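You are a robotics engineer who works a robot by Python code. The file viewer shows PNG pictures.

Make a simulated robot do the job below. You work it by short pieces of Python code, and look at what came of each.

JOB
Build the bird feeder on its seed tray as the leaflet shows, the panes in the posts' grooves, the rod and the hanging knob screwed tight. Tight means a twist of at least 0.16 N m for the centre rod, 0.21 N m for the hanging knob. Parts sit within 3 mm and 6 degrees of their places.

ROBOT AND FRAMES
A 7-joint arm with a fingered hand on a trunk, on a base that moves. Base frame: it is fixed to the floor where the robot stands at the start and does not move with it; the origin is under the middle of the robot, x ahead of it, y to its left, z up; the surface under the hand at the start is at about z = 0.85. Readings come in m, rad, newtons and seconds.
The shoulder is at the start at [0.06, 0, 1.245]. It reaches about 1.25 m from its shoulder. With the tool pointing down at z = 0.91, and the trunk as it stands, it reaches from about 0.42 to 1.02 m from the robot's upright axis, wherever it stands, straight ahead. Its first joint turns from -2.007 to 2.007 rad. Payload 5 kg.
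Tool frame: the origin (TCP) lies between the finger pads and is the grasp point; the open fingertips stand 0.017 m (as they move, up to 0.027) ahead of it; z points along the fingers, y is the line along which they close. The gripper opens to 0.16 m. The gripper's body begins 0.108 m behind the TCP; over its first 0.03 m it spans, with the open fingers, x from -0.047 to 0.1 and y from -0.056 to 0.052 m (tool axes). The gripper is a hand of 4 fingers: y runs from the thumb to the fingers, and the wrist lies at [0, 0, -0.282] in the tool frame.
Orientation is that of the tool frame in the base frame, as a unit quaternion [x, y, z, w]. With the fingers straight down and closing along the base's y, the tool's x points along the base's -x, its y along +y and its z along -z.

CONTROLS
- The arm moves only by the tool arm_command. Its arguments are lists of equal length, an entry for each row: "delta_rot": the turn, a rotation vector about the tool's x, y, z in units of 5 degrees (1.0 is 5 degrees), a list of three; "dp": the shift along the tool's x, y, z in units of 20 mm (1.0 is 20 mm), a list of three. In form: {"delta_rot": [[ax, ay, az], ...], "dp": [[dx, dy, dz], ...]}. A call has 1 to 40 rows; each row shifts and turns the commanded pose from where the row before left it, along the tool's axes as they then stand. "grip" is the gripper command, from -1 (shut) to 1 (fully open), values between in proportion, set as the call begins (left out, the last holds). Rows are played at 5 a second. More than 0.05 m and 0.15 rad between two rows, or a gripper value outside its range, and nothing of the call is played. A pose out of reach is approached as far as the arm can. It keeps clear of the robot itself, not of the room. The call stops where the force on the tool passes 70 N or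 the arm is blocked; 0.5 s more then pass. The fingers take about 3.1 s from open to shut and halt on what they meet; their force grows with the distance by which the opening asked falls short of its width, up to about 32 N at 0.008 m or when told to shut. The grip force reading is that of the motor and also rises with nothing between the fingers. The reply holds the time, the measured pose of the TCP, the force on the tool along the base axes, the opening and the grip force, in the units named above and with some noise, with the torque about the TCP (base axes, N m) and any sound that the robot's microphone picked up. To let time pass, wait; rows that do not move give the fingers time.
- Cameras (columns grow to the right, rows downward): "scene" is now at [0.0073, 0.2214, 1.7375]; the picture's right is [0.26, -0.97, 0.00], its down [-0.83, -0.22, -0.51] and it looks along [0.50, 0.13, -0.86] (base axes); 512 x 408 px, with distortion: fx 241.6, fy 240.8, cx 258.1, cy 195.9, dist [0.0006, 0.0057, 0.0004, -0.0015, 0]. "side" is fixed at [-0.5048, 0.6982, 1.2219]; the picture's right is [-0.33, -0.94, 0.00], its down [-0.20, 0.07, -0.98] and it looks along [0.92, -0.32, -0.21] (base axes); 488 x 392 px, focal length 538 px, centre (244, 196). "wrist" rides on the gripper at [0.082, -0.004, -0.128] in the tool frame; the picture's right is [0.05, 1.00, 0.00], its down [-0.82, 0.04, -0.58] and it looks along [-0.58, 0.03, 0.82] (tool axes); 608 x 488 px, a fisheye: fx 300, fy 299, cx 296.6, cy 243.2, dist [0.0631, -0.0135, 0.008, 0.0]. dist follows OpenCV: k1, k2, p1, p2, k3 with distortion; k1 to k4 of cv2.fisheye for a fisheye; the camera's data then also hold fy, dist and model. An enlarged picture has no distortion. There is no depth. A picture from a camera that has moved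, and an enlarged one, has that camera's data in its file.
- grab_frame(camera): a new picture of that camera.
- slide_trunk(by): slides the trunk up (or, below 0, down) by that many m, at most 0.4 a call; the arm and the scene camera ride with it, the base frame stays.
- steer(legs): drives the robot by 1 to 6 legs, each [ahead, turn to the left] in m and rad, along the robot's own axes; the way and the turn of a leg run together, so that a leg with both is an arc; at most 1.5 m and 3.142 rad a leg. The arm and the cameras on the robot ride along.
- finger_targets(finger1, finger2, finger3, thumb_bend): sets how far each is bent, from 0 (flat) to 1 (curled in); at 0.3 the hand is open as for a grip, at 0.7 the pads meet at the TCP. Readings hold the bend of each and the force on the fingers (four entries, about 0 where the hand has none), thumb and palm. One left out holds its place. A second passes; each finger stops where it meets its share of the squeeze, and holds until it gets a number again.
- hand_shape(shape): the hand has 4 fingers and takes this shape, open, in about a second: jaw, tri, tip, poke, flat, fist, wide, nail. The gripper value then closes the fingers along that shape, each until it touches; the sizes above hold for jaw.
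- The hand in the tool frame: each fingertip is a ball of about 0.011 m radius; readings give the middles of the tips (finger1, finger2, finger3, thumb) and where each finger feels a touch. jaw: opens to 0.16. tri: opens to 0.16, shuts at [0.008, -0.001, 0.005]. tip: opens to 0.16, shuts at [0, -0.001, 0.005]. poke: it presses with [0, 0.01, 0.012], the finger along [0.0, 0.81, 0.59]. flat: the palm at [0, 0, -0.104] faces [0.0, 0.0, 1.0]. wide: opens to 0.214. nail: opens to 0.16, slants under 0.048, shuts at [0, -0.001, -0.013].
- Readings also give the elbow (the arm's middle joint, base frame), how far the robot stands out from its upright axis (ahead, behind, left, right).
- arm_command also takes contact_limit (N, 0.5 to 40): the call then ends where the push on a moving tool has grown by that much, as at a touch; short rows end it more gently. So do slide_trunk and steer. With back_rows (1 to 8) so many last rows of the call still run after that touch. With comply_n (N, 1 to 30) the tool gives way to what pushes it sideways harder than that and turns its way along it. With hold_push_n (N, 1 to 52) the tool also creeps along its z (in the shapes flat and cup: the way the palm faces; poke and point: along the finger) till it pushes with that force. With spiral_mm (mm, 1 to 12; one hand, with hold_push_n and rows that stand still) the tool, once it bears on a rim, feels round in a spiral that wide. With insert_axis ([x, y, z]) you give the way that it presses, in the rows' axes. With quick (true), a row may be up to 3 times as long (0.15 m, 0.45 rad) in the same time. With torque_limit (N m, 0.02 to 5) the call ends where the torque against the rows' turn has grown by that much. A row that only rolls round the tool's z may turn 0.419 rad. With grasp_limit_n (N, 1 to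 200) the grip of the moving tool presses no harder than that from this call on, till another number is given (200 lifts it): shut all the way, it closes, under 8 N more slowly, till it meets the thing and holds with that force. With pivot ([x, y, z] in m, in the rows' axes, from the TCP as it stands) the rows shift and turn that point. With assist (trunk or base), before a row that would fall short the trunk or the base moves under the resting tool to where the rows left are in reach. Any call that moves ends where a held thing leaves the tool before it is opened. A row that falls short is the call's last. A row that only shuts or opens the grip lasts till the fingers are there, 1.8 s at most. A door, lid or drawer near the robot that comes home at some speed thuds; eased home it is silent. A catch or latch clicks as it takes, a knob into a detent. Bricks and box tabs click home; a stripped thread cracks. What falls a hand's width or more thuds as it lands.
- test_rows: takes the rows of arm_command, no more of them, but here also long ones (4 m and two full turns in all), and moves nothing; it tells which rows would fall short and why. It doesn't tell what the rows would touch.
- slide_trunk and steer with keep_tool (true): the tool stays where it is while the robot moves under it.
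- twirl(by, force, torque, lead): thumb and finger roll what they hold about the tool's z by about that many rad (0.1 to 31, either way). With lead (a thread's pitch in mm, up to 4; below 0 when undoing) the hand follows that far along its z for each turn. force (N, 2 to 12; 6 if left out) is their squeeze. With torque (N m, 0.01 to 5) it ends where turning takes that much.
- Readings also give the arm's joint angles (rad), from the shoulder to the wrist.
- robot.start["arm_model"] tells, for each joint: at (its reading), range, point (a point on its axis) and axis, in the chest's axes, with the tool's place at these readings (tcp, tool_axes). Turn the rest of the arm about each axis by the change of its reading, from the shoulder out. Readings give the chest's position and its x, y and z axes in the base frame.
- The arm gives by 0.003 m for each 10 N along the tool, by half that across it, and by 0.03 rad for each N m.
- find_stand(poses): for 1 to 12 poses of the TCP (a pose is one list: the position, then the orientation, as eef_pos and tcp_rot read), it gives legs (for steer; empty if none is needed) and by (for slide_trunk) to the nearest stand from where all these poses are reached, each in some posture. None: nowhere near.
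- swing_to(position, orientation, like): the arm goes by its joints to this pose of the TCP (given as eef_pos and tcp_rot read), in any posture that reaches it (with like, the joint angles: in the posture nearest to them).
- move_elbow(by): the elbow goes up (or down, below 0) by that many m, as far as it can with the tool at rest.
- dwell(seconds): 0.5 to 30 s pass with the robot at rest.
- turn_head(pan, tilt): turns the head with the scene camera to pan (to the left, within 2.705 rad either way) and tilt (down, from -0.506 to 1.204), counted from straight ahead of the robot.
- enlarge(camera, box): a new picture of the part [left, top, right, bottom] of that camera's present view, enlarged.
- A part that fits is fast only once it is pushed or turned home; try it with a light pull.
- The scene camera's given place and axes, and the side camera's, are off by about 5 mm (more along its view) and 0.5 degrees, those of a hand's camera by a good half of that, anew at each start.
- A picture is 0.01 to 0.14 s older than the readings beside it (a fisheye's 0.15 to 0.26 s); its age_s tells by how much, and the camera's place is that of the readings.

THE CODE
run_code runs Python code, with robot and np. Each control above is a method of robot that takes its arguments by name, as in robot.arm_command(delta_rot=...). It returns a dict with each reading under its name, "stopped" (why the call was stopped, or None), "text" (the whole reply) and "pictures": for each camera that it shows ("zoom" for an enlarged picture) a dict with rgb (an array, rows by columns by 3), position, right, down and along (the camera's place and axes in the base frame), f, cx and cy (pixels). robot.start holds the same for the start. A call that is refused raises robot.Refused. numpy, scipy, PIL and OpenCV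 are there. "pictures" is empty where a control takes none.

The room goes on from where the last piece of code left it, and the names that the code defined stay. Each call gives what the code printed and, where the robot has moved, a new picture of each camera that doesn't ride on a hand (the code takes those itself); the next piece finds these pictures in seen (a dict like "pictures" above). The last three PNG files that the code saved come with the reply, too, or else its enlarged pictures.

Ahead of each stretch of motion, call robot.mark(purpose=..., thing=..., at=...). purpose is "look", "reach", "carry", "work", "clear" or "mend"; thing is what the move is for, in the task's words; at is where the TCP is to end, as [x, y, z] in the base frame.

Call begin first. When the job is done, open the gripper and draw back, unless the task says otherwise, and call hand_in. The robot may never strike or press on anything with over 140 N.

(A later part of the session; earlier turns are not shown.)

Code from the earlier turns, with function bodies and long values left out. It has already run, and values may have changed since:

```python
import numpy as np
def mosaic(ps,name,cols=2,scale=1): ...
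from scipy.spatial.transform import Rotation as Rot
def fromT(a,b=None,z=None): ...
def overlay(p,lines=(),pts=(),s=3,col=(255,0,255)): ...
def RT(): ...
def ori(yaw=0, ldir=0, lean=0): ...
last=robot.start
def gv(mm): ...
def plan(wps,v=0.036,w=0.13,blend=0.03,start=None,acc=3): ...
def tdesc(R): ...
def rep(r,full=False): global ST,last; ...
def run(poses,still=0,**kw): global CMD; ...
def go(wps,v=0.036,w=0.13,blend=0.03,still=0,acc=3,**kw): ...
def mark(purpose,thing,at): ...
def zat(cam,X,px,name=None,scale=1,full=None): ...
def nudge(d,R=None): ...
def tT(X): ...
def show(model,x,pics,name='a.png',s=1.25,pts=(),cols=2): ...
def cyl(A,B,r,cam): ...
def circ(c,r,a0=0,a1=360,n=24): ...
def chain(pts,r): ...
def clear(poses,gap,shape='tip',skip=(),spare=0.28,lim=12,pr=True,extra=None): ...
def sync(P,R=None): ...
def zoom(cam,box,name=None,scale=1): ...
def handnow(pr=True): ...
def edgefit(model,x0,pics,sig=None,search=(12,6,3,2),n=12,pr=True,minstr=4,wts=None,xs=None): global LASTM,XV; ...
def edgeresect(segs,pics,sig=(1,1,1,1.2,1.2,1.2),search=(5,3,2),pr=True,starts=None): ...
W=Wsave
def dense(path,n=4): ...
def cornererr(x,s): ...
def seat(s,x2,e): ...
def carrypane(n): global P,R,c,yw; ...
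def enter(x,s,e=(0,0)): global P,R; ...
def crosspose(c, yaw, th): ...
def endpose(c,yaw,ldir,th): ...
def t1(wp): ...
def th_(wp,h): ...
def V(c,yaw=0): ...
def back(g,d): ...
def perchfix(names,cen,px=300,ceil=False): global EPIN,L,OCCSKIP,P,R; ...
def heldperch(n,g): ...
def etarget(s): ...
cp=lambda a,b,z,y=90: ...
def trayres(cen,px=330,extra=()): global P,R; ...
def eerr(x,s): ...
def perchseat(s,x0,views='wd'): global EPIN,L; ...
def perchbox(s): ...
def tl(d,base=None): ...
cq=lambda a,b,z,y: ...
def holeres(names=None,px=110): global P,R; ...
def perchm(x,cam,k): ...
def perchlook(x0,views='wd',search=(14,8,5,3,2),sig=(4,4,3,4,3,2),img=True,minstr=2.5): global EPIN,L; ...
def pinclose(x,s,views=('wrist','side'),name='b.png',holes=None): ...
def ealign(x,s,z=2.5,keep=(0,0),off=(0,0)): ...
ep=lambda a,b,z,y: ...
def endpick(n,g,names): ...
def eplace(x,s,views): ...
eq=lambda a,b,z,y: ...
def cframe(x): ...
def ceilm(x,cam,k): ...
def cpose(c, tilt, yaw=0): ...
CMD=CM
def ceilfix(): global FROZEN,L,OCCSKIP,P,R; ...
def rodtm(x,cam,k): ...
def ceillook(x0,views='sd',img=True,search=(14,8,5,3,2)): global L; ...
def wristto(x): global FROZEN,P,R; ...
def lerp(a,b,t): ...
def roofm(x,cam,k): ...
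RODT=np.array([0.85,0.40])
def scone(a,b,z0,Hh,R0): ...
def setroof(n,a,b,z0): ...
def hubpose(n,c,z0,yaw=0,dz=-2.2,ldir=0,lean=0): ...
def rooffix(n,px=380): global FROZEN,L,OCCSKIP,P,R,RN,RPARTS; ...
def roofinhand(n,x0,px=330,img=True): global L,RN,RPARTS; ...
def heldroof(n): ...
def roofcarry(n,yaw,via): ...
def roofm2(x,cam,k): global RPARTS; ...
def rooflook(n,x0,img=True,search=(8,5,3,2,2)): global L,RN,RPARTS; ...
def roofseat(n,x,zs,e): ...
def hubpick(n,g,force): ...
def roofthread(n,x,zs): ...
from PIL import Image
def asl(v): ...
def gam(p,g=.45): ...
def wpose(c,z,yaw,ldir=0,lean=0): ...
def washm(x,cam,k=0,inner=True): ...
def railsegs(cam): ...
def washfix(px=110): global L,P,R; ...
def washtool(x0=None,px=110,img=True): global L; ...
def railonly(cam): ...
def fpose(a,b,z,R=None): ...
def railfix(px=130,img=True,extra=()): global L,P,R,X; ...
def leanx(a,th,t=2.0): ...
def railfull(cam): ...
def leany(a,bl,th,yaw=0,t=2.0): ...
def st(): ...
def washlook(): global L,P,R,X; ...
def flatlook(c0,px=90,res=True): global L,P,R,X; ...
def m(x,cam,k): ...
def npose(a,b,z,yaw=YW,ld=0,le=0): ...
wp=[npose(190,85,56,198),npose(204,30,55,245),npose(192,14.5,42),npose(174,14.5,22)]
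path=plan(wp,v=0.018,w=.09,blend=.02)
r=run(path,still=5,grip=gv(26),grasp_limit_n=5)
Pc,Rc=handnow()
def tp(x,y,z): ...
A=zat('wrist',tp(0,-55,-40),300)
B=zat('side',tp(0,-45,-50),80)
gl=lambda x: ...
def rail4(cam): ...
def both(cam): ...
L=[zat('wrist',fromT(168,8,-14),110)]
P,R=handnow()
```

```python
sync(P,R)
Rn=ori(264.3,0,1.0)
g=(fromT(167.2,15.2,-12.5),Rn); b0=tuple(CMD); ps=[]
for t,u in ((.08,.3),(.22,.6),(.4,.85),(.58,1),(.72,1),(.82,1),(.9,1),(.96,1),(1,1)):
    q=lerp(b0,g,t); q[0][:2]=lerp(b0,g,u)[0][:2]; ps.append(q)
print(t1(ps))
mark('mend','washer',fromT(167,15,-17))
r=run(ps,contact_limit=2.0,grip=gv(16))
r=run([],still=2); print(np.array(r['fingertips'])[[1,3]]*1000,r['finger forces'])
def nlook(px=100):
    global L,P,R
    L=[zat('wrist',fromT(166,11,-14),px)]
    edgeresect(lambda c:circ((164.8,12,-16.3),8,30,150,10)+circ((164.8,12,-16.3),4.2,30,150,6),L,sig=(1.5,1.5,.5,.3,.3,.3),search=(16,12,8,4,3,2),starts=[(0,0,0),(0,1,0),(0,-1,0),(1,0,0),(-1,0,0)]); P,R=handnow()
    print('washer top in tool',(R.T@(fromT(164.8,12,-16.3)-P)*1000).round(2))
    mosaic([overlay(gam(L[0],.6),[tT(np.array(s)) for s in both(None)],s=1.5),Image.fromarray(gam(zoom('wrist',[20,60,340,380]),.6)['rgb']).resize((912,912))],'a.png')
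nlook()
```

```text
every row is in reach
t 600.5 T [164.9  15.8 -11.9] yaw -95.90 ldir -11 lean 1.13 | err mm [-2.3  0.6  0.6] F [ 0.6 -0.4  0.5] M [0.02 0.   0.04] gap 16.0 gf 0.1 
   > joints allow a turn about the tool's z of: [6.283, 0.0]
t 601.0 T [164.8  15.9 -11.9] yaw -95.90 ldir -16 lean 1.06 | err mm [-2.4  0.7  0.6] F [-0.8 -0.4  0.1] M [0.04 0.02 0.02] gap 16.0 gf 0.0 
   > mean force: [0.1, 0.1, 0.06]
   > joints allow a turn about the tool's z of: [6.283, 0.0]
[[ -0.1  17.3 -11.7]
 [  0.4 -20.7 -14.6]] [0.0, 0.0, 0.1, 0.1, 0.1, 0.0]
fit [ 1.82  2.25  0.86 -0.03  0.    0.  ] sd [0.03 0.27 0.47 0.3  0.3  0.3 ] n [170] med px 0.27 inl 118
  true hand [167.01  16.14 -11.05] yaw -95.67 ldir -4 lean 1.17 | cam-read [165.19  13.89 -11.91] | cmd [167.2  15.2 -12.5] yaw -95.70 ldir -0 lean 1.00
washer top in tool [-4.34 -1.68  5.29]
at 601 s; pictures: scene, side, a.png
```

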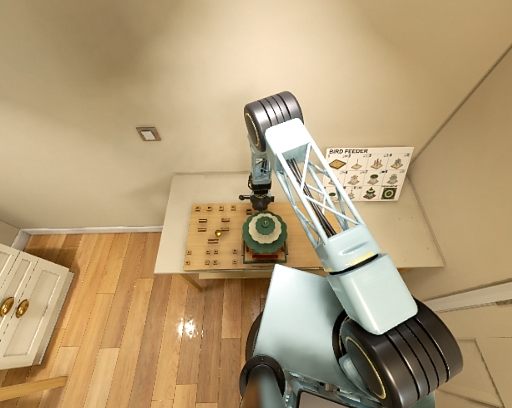

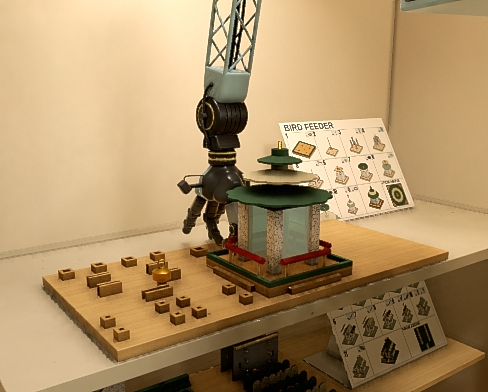

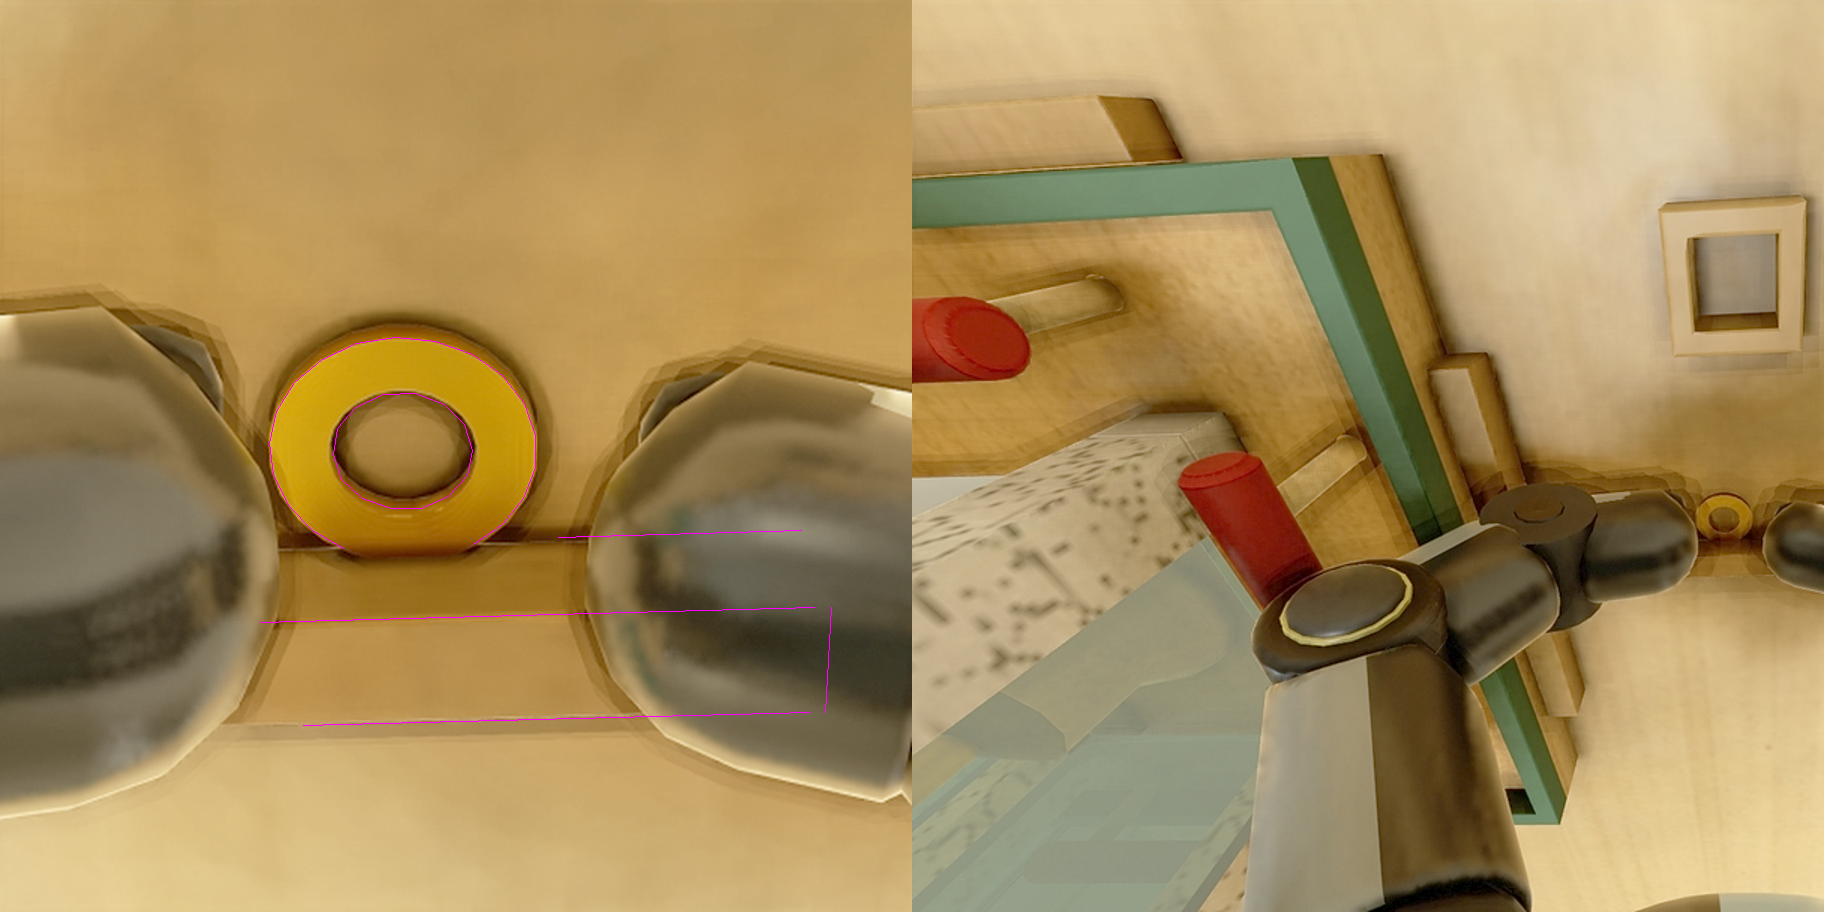

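```python
sync(P,R)
ps=[nudge([0,-1.1*u,z]) for u,z in ((.4,-1.5),(.8,-3.5),(1,-5.5),(1,-7),(1,-8),(1,-9),(1,-10),(1,-11))]
r=run(ps,contact_limit=2.5); print(r['finger forces'])
r=run([],still=5,hold_push_n=3.5); print(np.array(r['fingertips'])[[1,3]]*1000,r['finger forces'])
nlook()
```

```text
t 602.8 T [164.1  15.5 -18.5] yaw -95.82 ldir -16 lean 1.06 | err mm [0. 0. 0.] F [-1.1  3.3  0.3] M [0.   0.   0.03] gap 15.9 gf 0.0 STOP: stopped in row 6: the force on the tool changed by as much as was asked; the commanded pose now lies on the row's line, as far along as the tool got
   > touch: [-, [-0.0088, 0.0211, -0.0094], -, -]
   > joints allow a turn about the tool's z of: [6.283, 0.0]
   > stopped in row 6: the force on the tool changed by as much as was asked; the commanded pose now lies on the row's line, as far along as the tool got
[0.0, 2.6, 0.1, 0.0, 0.0, 0.0]
t 604.0 T [164.3  14.  -19.8] yaw -95.65 ldir -2 lean 0.99 | err mm [0. 0. 0.] F [0.3 2.4 1.6] M [-0.04 -0.07  0.08] gap 16.4 gf 0.0 
   > mean force: [-0.98, 2.67, 2.18]
   > touch: [-, [-0.0071, 0.0218, -0.0085], -, -]
   > joints allow a turn about the tool's z of: [6.283, 0.0]
[[ -0.1  17.3 -11.7]
 [  0.4 -20.7 -14.6]] [0.0, 4.0, 0.1, 0.0, 0.0, 0.1]
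fit [ 1.83  1.9   1.1  -0.03  0.    0.  ] sd [0.03 0.3  0.48 0.3  0.3  0.3 ] n [176] med px 0.34 inl 117
  true hand [167.12  16.14 -18.49] yaw -95.59 ldir 1 lean 0.93 | cam-read [165.29  14.24 -19.59] | cmd [164.27  13.98 -19.79] yaw -95.65 ldir -2 lean 0.99
washer top in tool [-4.36 -1.94 -2.15]
at 604 s; pictures: scene, side, a.png
```

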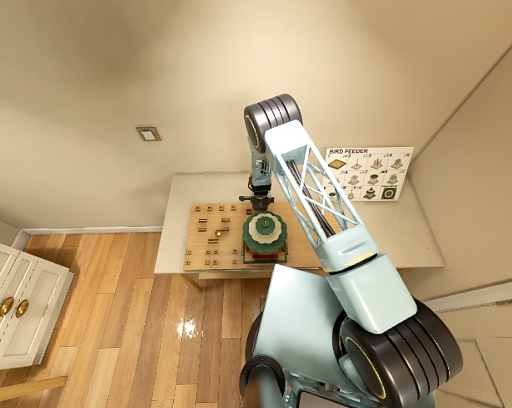

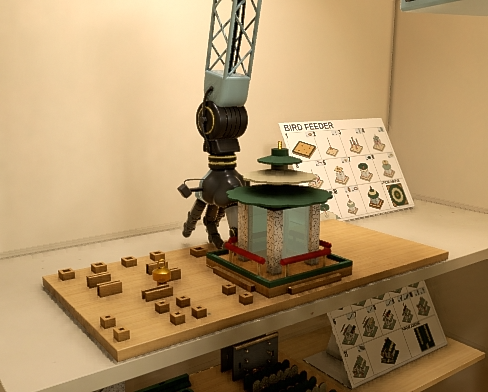

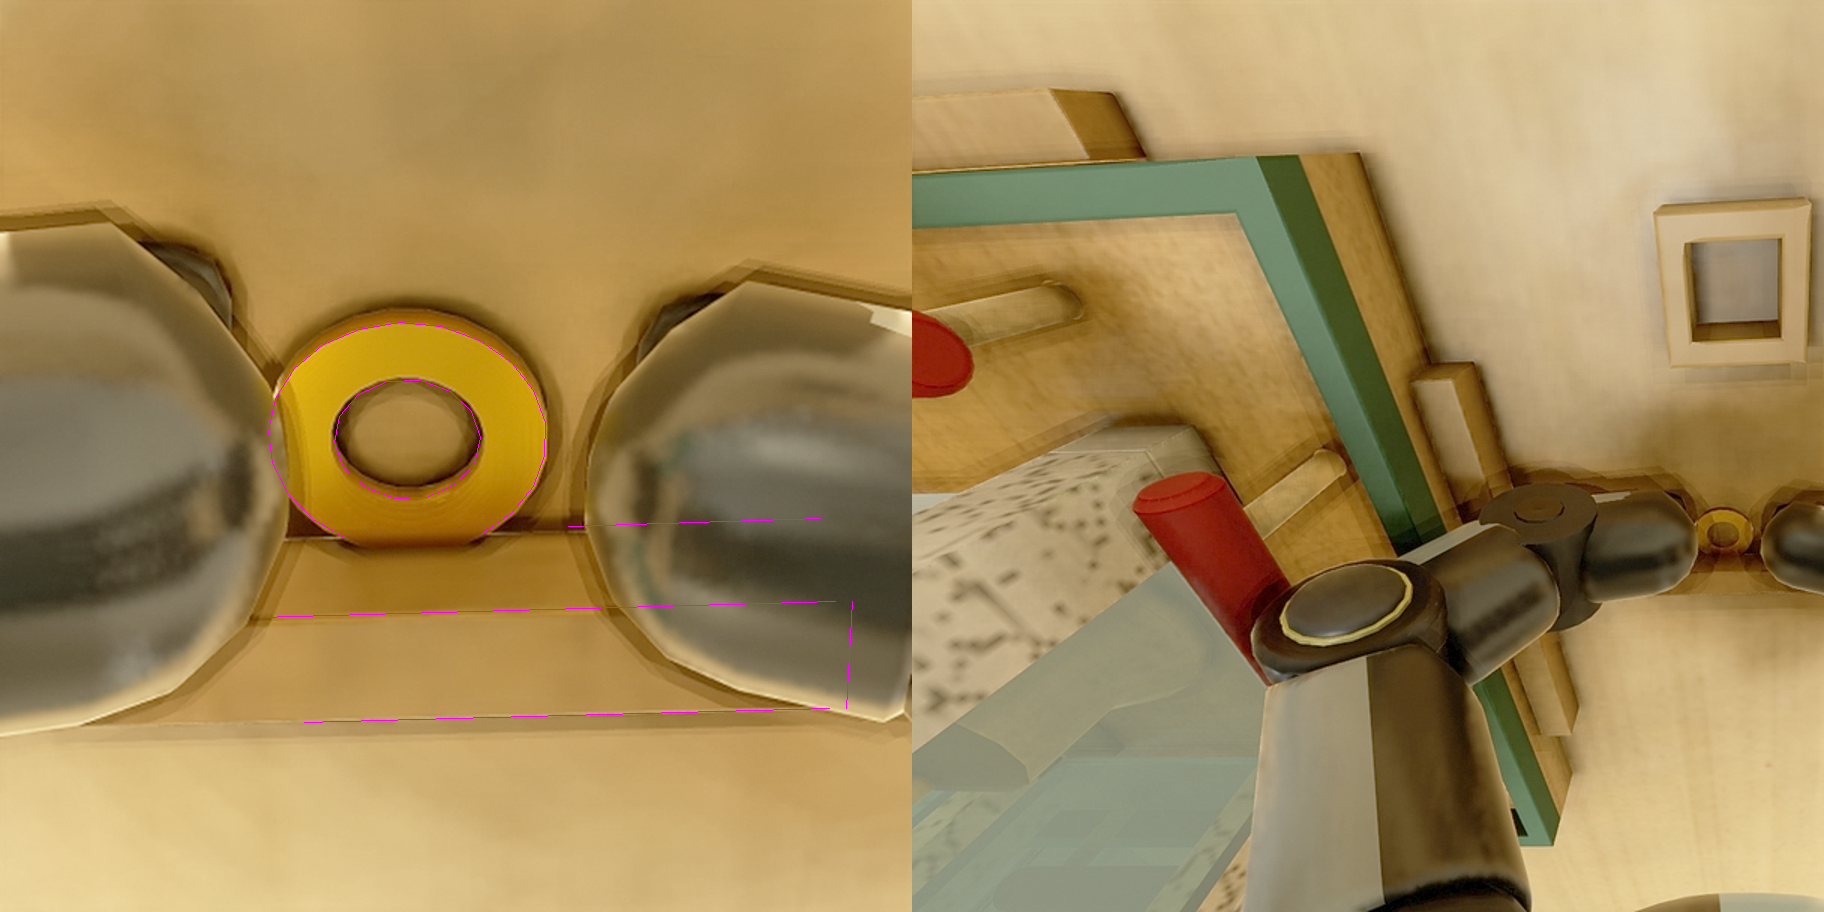

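```python
D=RT()@Rot.from_rotvec([0,-np.radians(1.0),0]).as_matrix()@RT().T
R1=D@CMD[1]; print(tdesc(R1))
q=(nudge([-.3,.4,-.5])[0],R1)
r=run([lerp(tuple(CMD),q,.5),q],still=6,hold_push_n=5.5); print(np.array(r['fingertips'])[[1,3]]*1000,r['finger forces'])
nlook()
```

```text
yaw -95.65 ldir -118 lean 0.03
t 605.8 T [164.1  14.1 -19.9] yaw -95.49 ldir -11 lean 0.16 | err mm [0. 0. 0.] F [ 0.1 -0.9  5.3] M [-0.01  0.04  0.07] gap 16.0 gf 0.1 
   > mean force: [-0.21, -0.05, 5.7]
   > touch: [-, [-0.0043, 0.0203, -0.0058], -, [-0.0003, -0.0648, -0.027]]
   > joints allow a turn about the tool's z of: [6.283, 0.0]
[[ -0.1  17.3 -11.7]
 [  0.4 -20.7 -14.6]] [0.1, 4.2, 0.0, 0.0, 2.9, 0.1]
fit [ 0.48  1.96  0.99 -0.03  0.   -0.  ] sd [0.03 0.29 0.47 0.3  0.3  0.3 ] n [170] med px 0.32 inl 117
  true hand [167.03  16.08 -19.  ] yaw -95.43 ldir -29 lean 0.16 | cam-read [166.56  14.12 -19.99] | cmd [164.1   14.14 -19.89] yaw -95.49 ldir -11 lean 0.16
washer top in tool [-4.27 -1.84 -2.7 ]
at 606 s; pictures: scene, side, a.png
```

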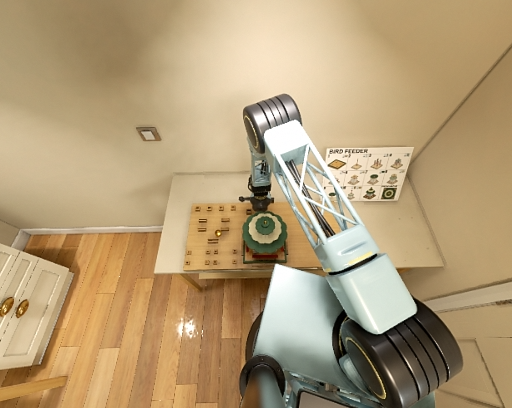

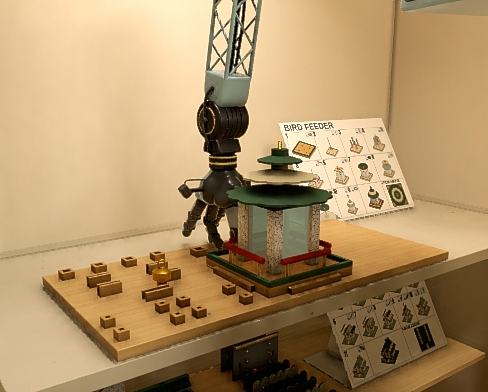

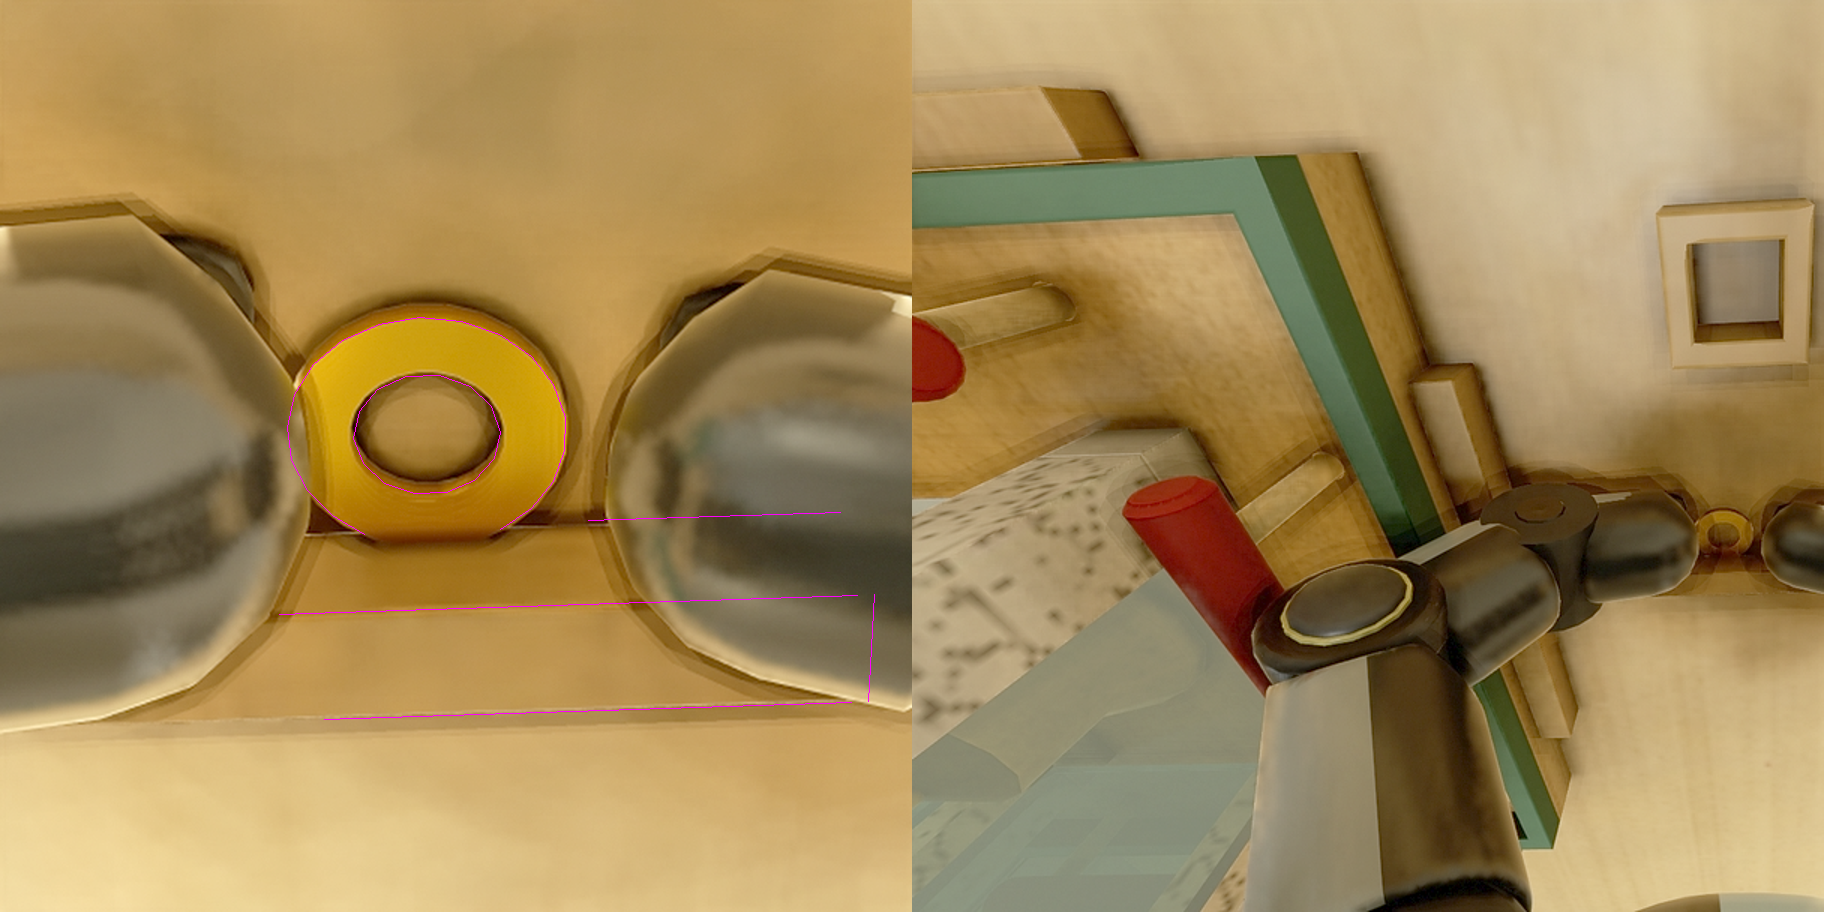

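```python
r=run([],still=8,grip=-1,grasp_limit_n=5,hold_push_n=5); print(np.array(r['fingertips'])[[1,3]]*1000,r['finger forces'])
Pc,Rc=handnow()
L=[zat('wrist',Pc+Rc@[-.002,0,-.004],80)]
overlay(gam(L[0],.6),s=1.5).save('a.png')
```

```text
t 607.9 T [165.8  14.3 -21.1] yaw -95.49 ldir -180 lean 0.00 | err mm [0. 0. 0.] F [1.3 1.8 5.3] M [0.   0.   0.05] gap 8.5 gf 4.3 
   > mean force: [0.65, 1.43, 4.63]
   > touch: [-, [-0.0041, 0.0107, -0.0038], -, [-0.0021, -0.0106, -0.0016]]
   > joints allow a turn about the tool's z of: [6.283, 0.0]
[[ -0.1  13.2 -11.7]
 [ -0.2 -17.3 -13.3]] [0.0, 7.6, 0.0, 0.0, 7.1, 0.1]
  true hand [166.03  14.41 -20.53] yaw -95.50 ldir -29 lean 0.06 | cam-read [166.03  14.41 -20.53] | cmd [165.81  14.26 -21.09] yaw -95.49 ldir -180 lean 0.00
at 608 s; pictures: scene, side, a.png
```

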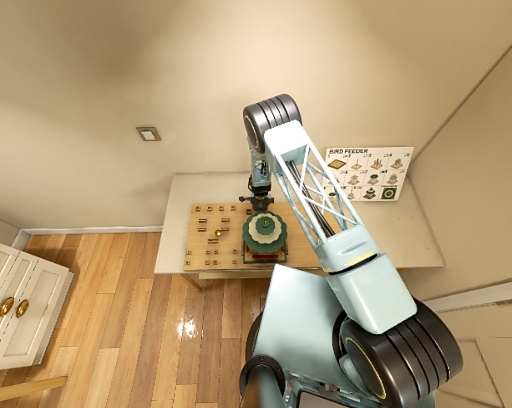

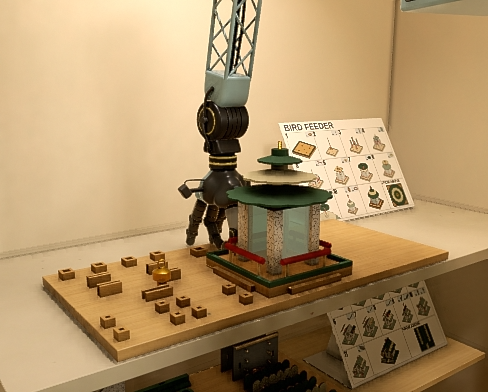

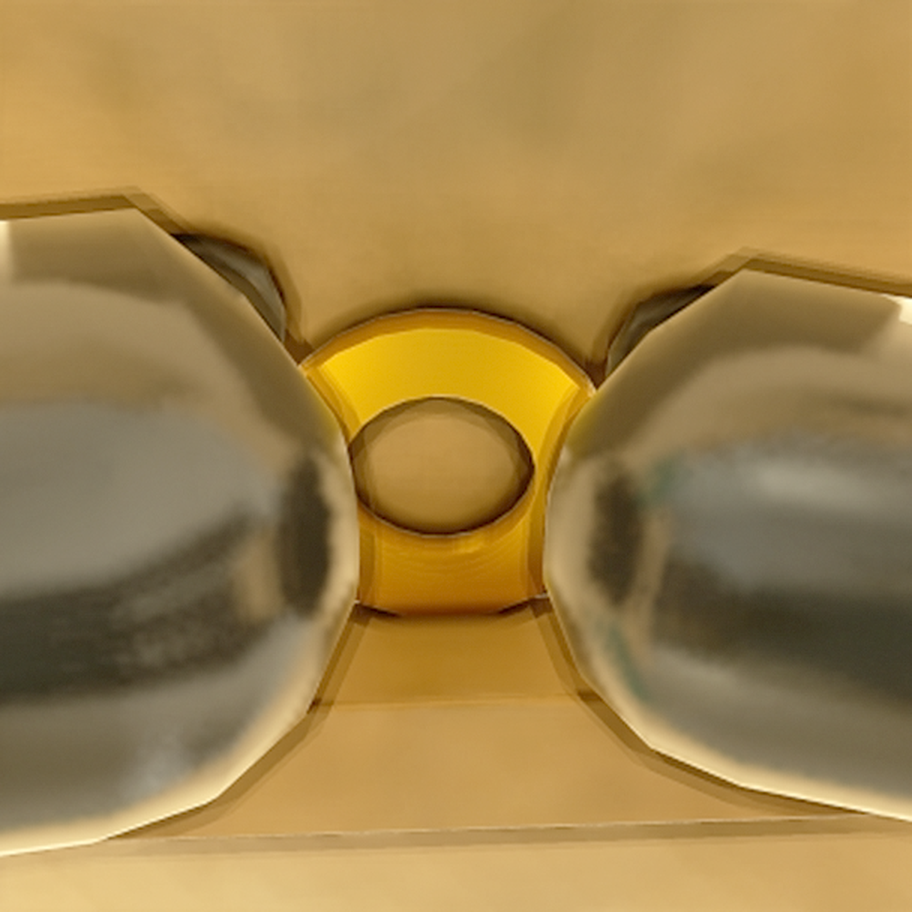

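```python
mark('carry','washer',nudge([3,14,5])[0])
r=run([nudge([0,.3,1]),nudge([.3,1.5,2.2]),nudge([1,5,3.5]),nudge([2,10,4.5]),nudge([3,14,5])],still=4); print(np.array(r['fingertips'])[[1,3]]*1000,r['finger forces'])
Pc,Rc=handnow()
L1=zat('wrist',Pc+Rc@[-.002,0,-.004],80)
r=rep(robot.dwell(seconds=1.5)); print(r['finger forces'])
Pc,Rc=handnow()
L2=zat('wrist',Pc+Rc@[-.002,0,-.004],80)
mosaic([overlay(gam(L1,.6),s=1.4),overlay(gam(L2,.6),s=1.4)],'a.png')
```

```text
t 609.9 T [167.   29.9 -17.4] yaw -95.65 ldir -11 lean 0.16 | err mm [-1.8  1.6 -1.3] F [ 0.1  0.1 -0.6] M [-0.01  0.    0.01] gap 8.2 gf 3.0 
   > mean force: [-0.17, -0.04, 0.14]
   > touch: [-, [-0.0028, 0.0079, -0.0027], -, [-0.003, -0.0081, -0.0018]]
   > joints allow a turn about the tool's z of: [6.283, 0.0]
[[ -0.1  13.2 -11.7]
 [ -0.2 -17.3 -13.3]] [0.0, 2.0, 0.0, 0.0, 2.0, 0.1]
  true hand [168.3   28.6  -16.71] yaw -95.47 ldir 11 lean 0.22 | cam-read [168.3   28.6  -16.71] | cmd [168.81  28.26 -16.09] yaw -95.49 ldir -180 lean 0.00
t 611.4 T [167.   29.9 -17.5] yaw -95.65 ldir -11 lean 0.16 | err mm [-1.8  1.6 -1.4] F [1.1 0.2 0.1] M [-0.01 -0.01 -0.02] gap 8.2 gf 2.7 
   > mean force: [-0.16, -0.13, 0.07]
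   > touch: [-, [-0.0031, 0.007, -0.0035], -, [-0.0033, -0.0089, -0.0022]]
[0.1, 1.9, 0.0, 0.0, 2.0, 0.0]
  true hand [168.31  28.6  -16.81] yaw -95.47 ldir 11 lean 0.22 | cam-read [168.31  28.6  -16.81] | cmd [168.81  28.26 -16.09] yaw -95.49 ldir -180 lean 0.00
at 611 s; pictures: scene, side, a.png
```

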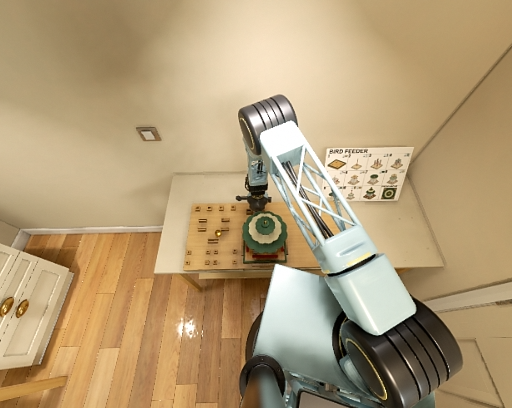

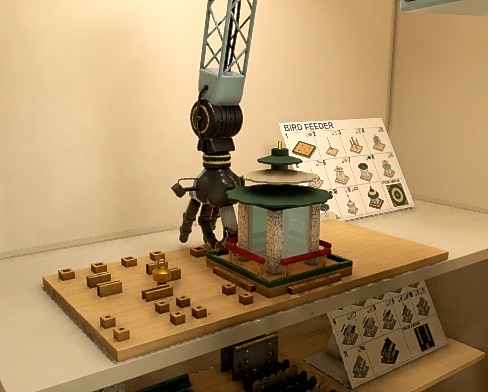

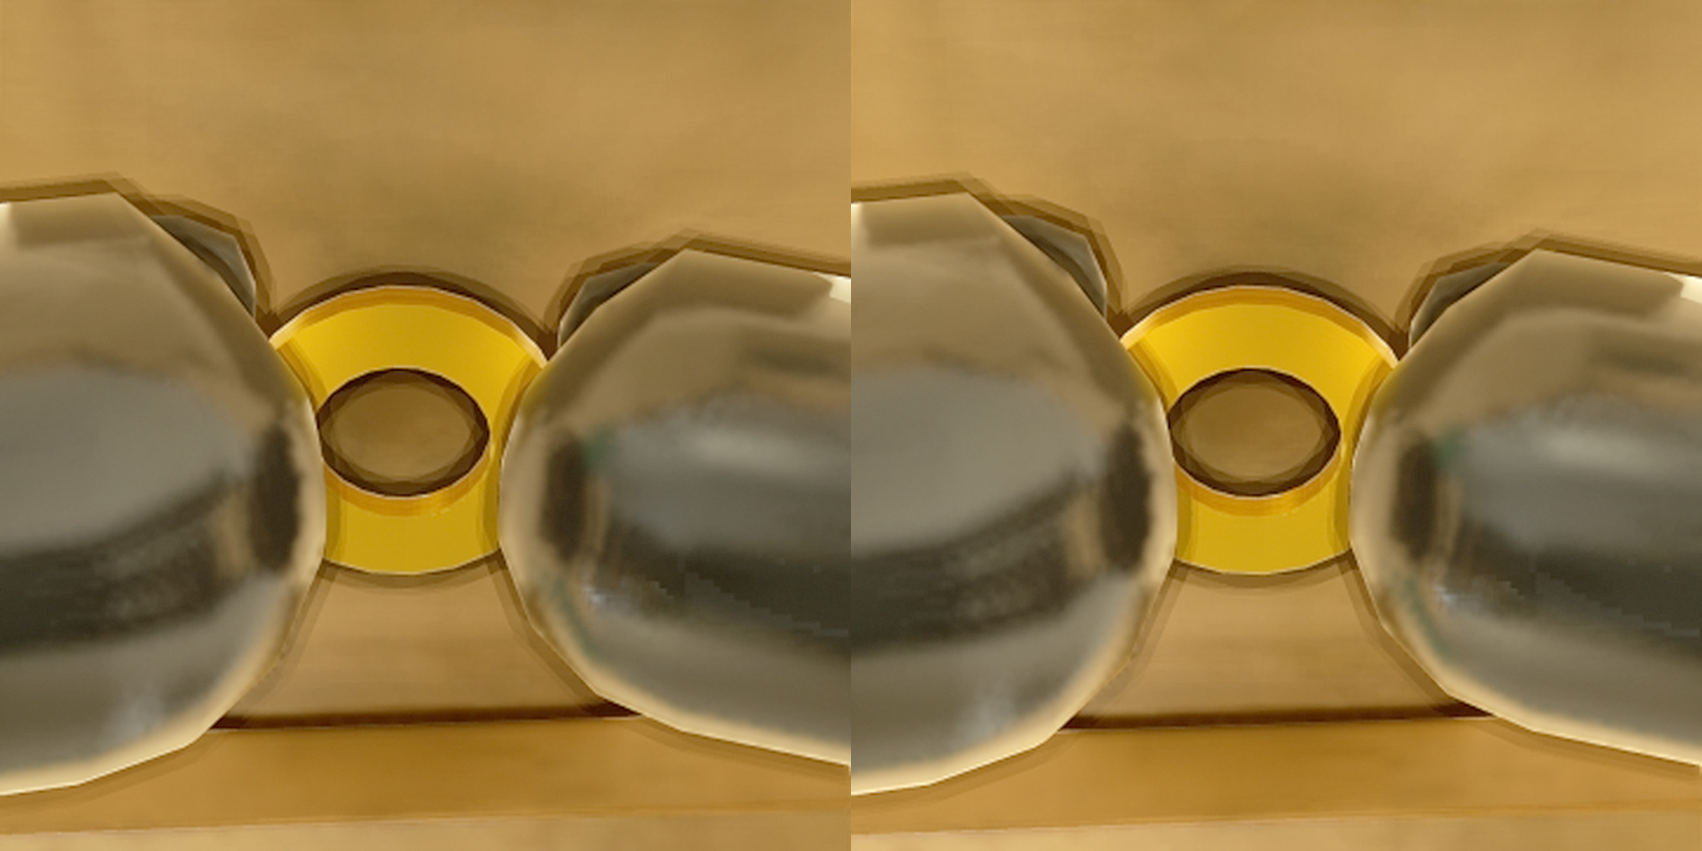

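```python
print(np.array(last['fingertips'])*1000)
NAILS=np.array(chain([(0,y,z) for y,z in ((-37,-108),(-65,-58),(-43,-20),(-17,-13))],[15,18,15,13])+chain([(0,y,z) for y,z in ((35,-110),(62,-62),(36,-24),(13,-12))],[13,13,12,10])+[np.array([-3.3,-.5,-2.5,1.5])])
def nclear(ps,lim=20):
    return clear(ps,8,extra=NAILS,lim=lim,skip=tuple((k,n) for k in ('th','f2') for n in W))
WT=np.array([-3.4,-.5,-1.5])
def wover(c,zb,yaw=170):
    R=ori(yaw); return fromT(c[0],c[1],zb)-R@WT/1000,R
wp=[npose(185,28,8,262),npose(205,24,70,250),npose(200,15,190,205),npose(150,8,256,180),wover(RODT+[14,0],252),wover(RODT,240)]
path=plan(wp,v=0.024,w=.08,blend=.03,acc=4); o=nclear(dense(path)[2:]); t=t1(path); print(len(path),t)
if t.startswith('every') and o[0][1][0]>3:
    mark('carry','washer',wover(RODT,225)[0])
    r=run(path,still=6); print(r['finger forces'])
    Pc,Rc=handnow()
    L=[zat('wrist',Pc+Rc@[-.002,0,.004],110),zat('side',Pc+Rc@[0,0,.004],26)]
    mosaic([overlay(gam(L[0],.6),s=1.4),overlay(gam(L[1],.6),s=1.8)],'a.png')
```

```text
[[ 29.2 110.3  -3.6]
 [ -0.1  13.2 -11.7]
 [-29.7 110.9  -3.7]
 [ -0.2 -17.3 -13.3]]
clear: [('f1', 'board', -8.9, 0), ('f3', 'board', -8.9, 0), ('held', 'perchF', 5.9, 0), ('held', 'board', 6.1, 0), ('held', 'rimF', 7.3, 0), ('held', 'rod', 7.5, 113), ('palm', 'big', 12.1, 0), ('held', 'tray', 13.0, 0), ('held', 'rail', 15.1, 0), ('held', 'block', 17.0, 0)]
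29 every row is in reach
at 611 s; pictures: scene, side
```

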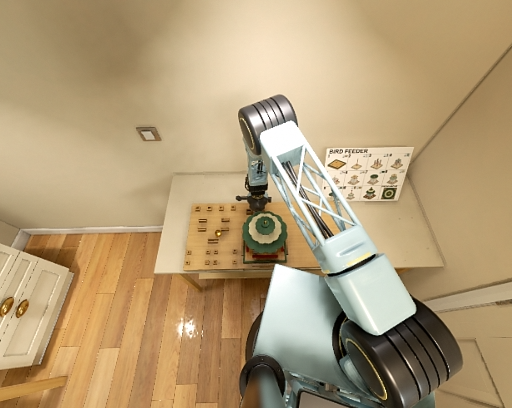

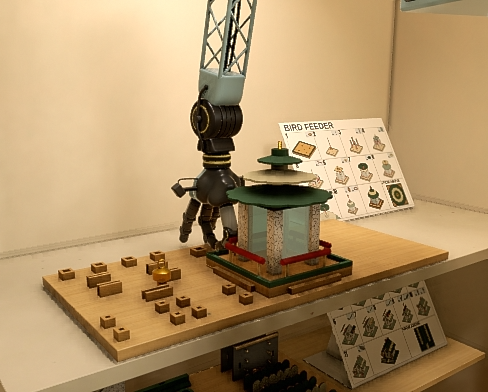

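```python
mark('carry','washer',wover(RODT,225)[0])
r=run(path,still=6); print(r['finger forces'])
Pc,Rc=handnow()
L=[zat('wrist',Pc+Rc@[-.002,0,.004],110),zat('side',Pc+Rc@[0,0,.004],26)]
mosaic([overlay(gam(L[0],.6),s=1.4),overlay(gam(L[1],.6),s=1.8)],'a.png')
```

```text
t 618.5 T [  2.4   0.  237.3] yaw 169.90 ldir 13 lean 0.26 | err mm [-1.7  0.7 -1.2] F [0.6 0.2 0.2] M [ 0.01 -0.04  0.02] gap 5.8 gf 2.9 
   > mean force: [-0.01, -0.22, -0.16]
   > touch: [-, [-0.0028, 0.0069, -0.0008], -, [-0.0029, -0.0079, -0.0025]]
   > joints allow a turn about the tool's z of: [5.236, -1.745]
[0.0, 2.4, 0.0, 0.0, 2.5, 0.0]
  true hand [  2.99  -0.84 238.47] yaw 170.01 ldir -2 lean 0.32 | cam-read [  2.99  -0.84 238.47] | cmd [  4.11  -0.68 238.5 ] yaw 170.00 ldir -180 lean 0.00
at 619 s; pictures: scene, side, a.png
```

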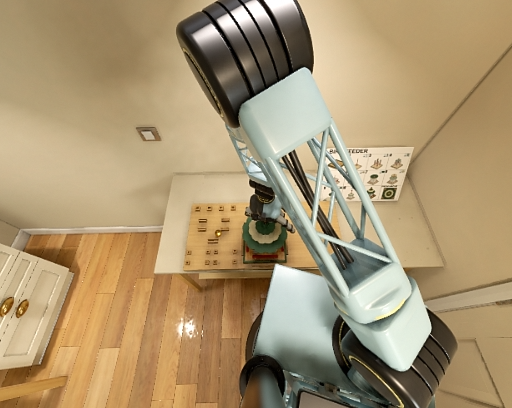

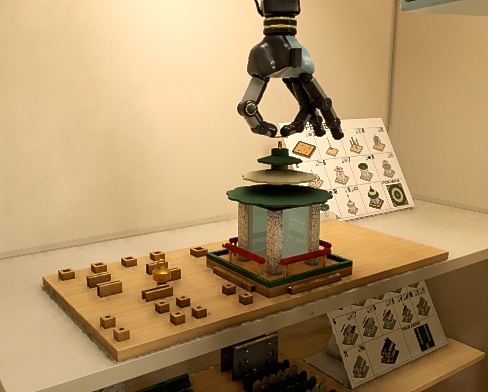

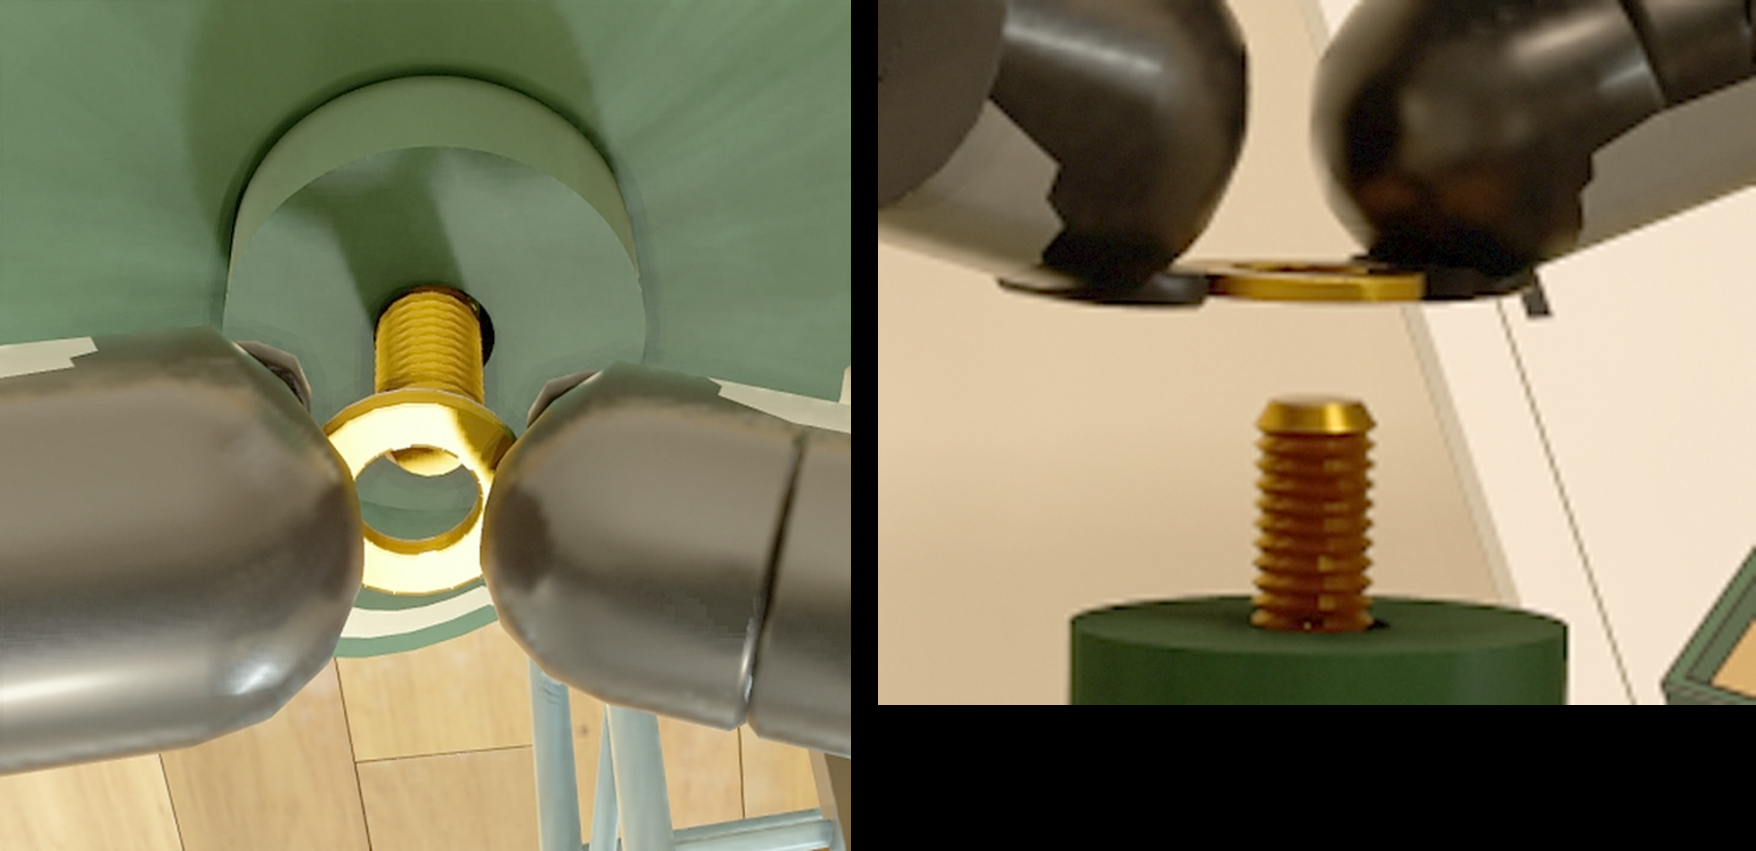

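```python
def wrm(x,cam,k):
    ro=np.array([x[0],x[1],x[2]]); w=ro+np.array(x[3:6]); v=cam-w; a0=np.degrees(np.arctan2(v[1],v[0])); up=np.array([0,0,1.])
    if k==0:
        S=circ(w+1.8*up,8,a0-35,a0+35,5)+circ(w+1.8*up,8,a0+155,a0+205,4)+circ(w+1.8*up,4.2,a0-50,a0+50,5)+circ(w+1.8*up,4.2,a0+130,a0+230,5)
        S+=cyl(ro-13.5*up,ro-(13.5-RL)*up,3.85,cam)*2
        S+=circ(ro,2.75,a0+140,a0+220,4)*2
        h=ro+[x[6],x[7],-14.4]; S+=circ(h,16,a0-80,a0+80,10)
    else:
        S=cyl(w+.3*up,w+1.5*up,8,cam)*2+circ(w,8,a0-30,a0+70,5)+circ(w+1.8*up,8,a0+150,a0+205,3)
        S+=circ(ro,2.75,a0+130,a0+230,3)
        n=np.array([-v[1],v[0],0]); n/=np.linalg.norm(n)
        S+=[(ro+s*2.85*n-.4*up,ro+s*3.75*n-1.7*up) for s in (1,-1)]*2
        h=ro+[x[6],x[7],-14.4]; S+=cyl(h-5*up,h-.5*up,16,cam)+circ(h,16,a0+110,a0+160,3)+circ(h,16,a0+200,a0+250,3)
    return S
RL=6
L=[zat('wrist',fromT(1,0,232),95),zat('side',fromT(1,0,230),24)]
x0=[.85,.4,232,0,.8,7,0,-.4]
x=edgefit(wrm,x0,L,sig=[2,2,1,2,2,2,.4,.4],search=(16,10,6,4,3,2),n=4)
show(wrm,x,[gam(p,.7) for p in L],s=1.5)
```

```text
fit [  0.56   0.7  232.03  -1.04   0.12   6.95  -0.07  -1.05] sd [0.04 0.04 0.02 0.06 0.07 0.04 0.11 0.08] n [99, 81] med px 0.42 inl 114
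at 619 s; pictures: a.png
```

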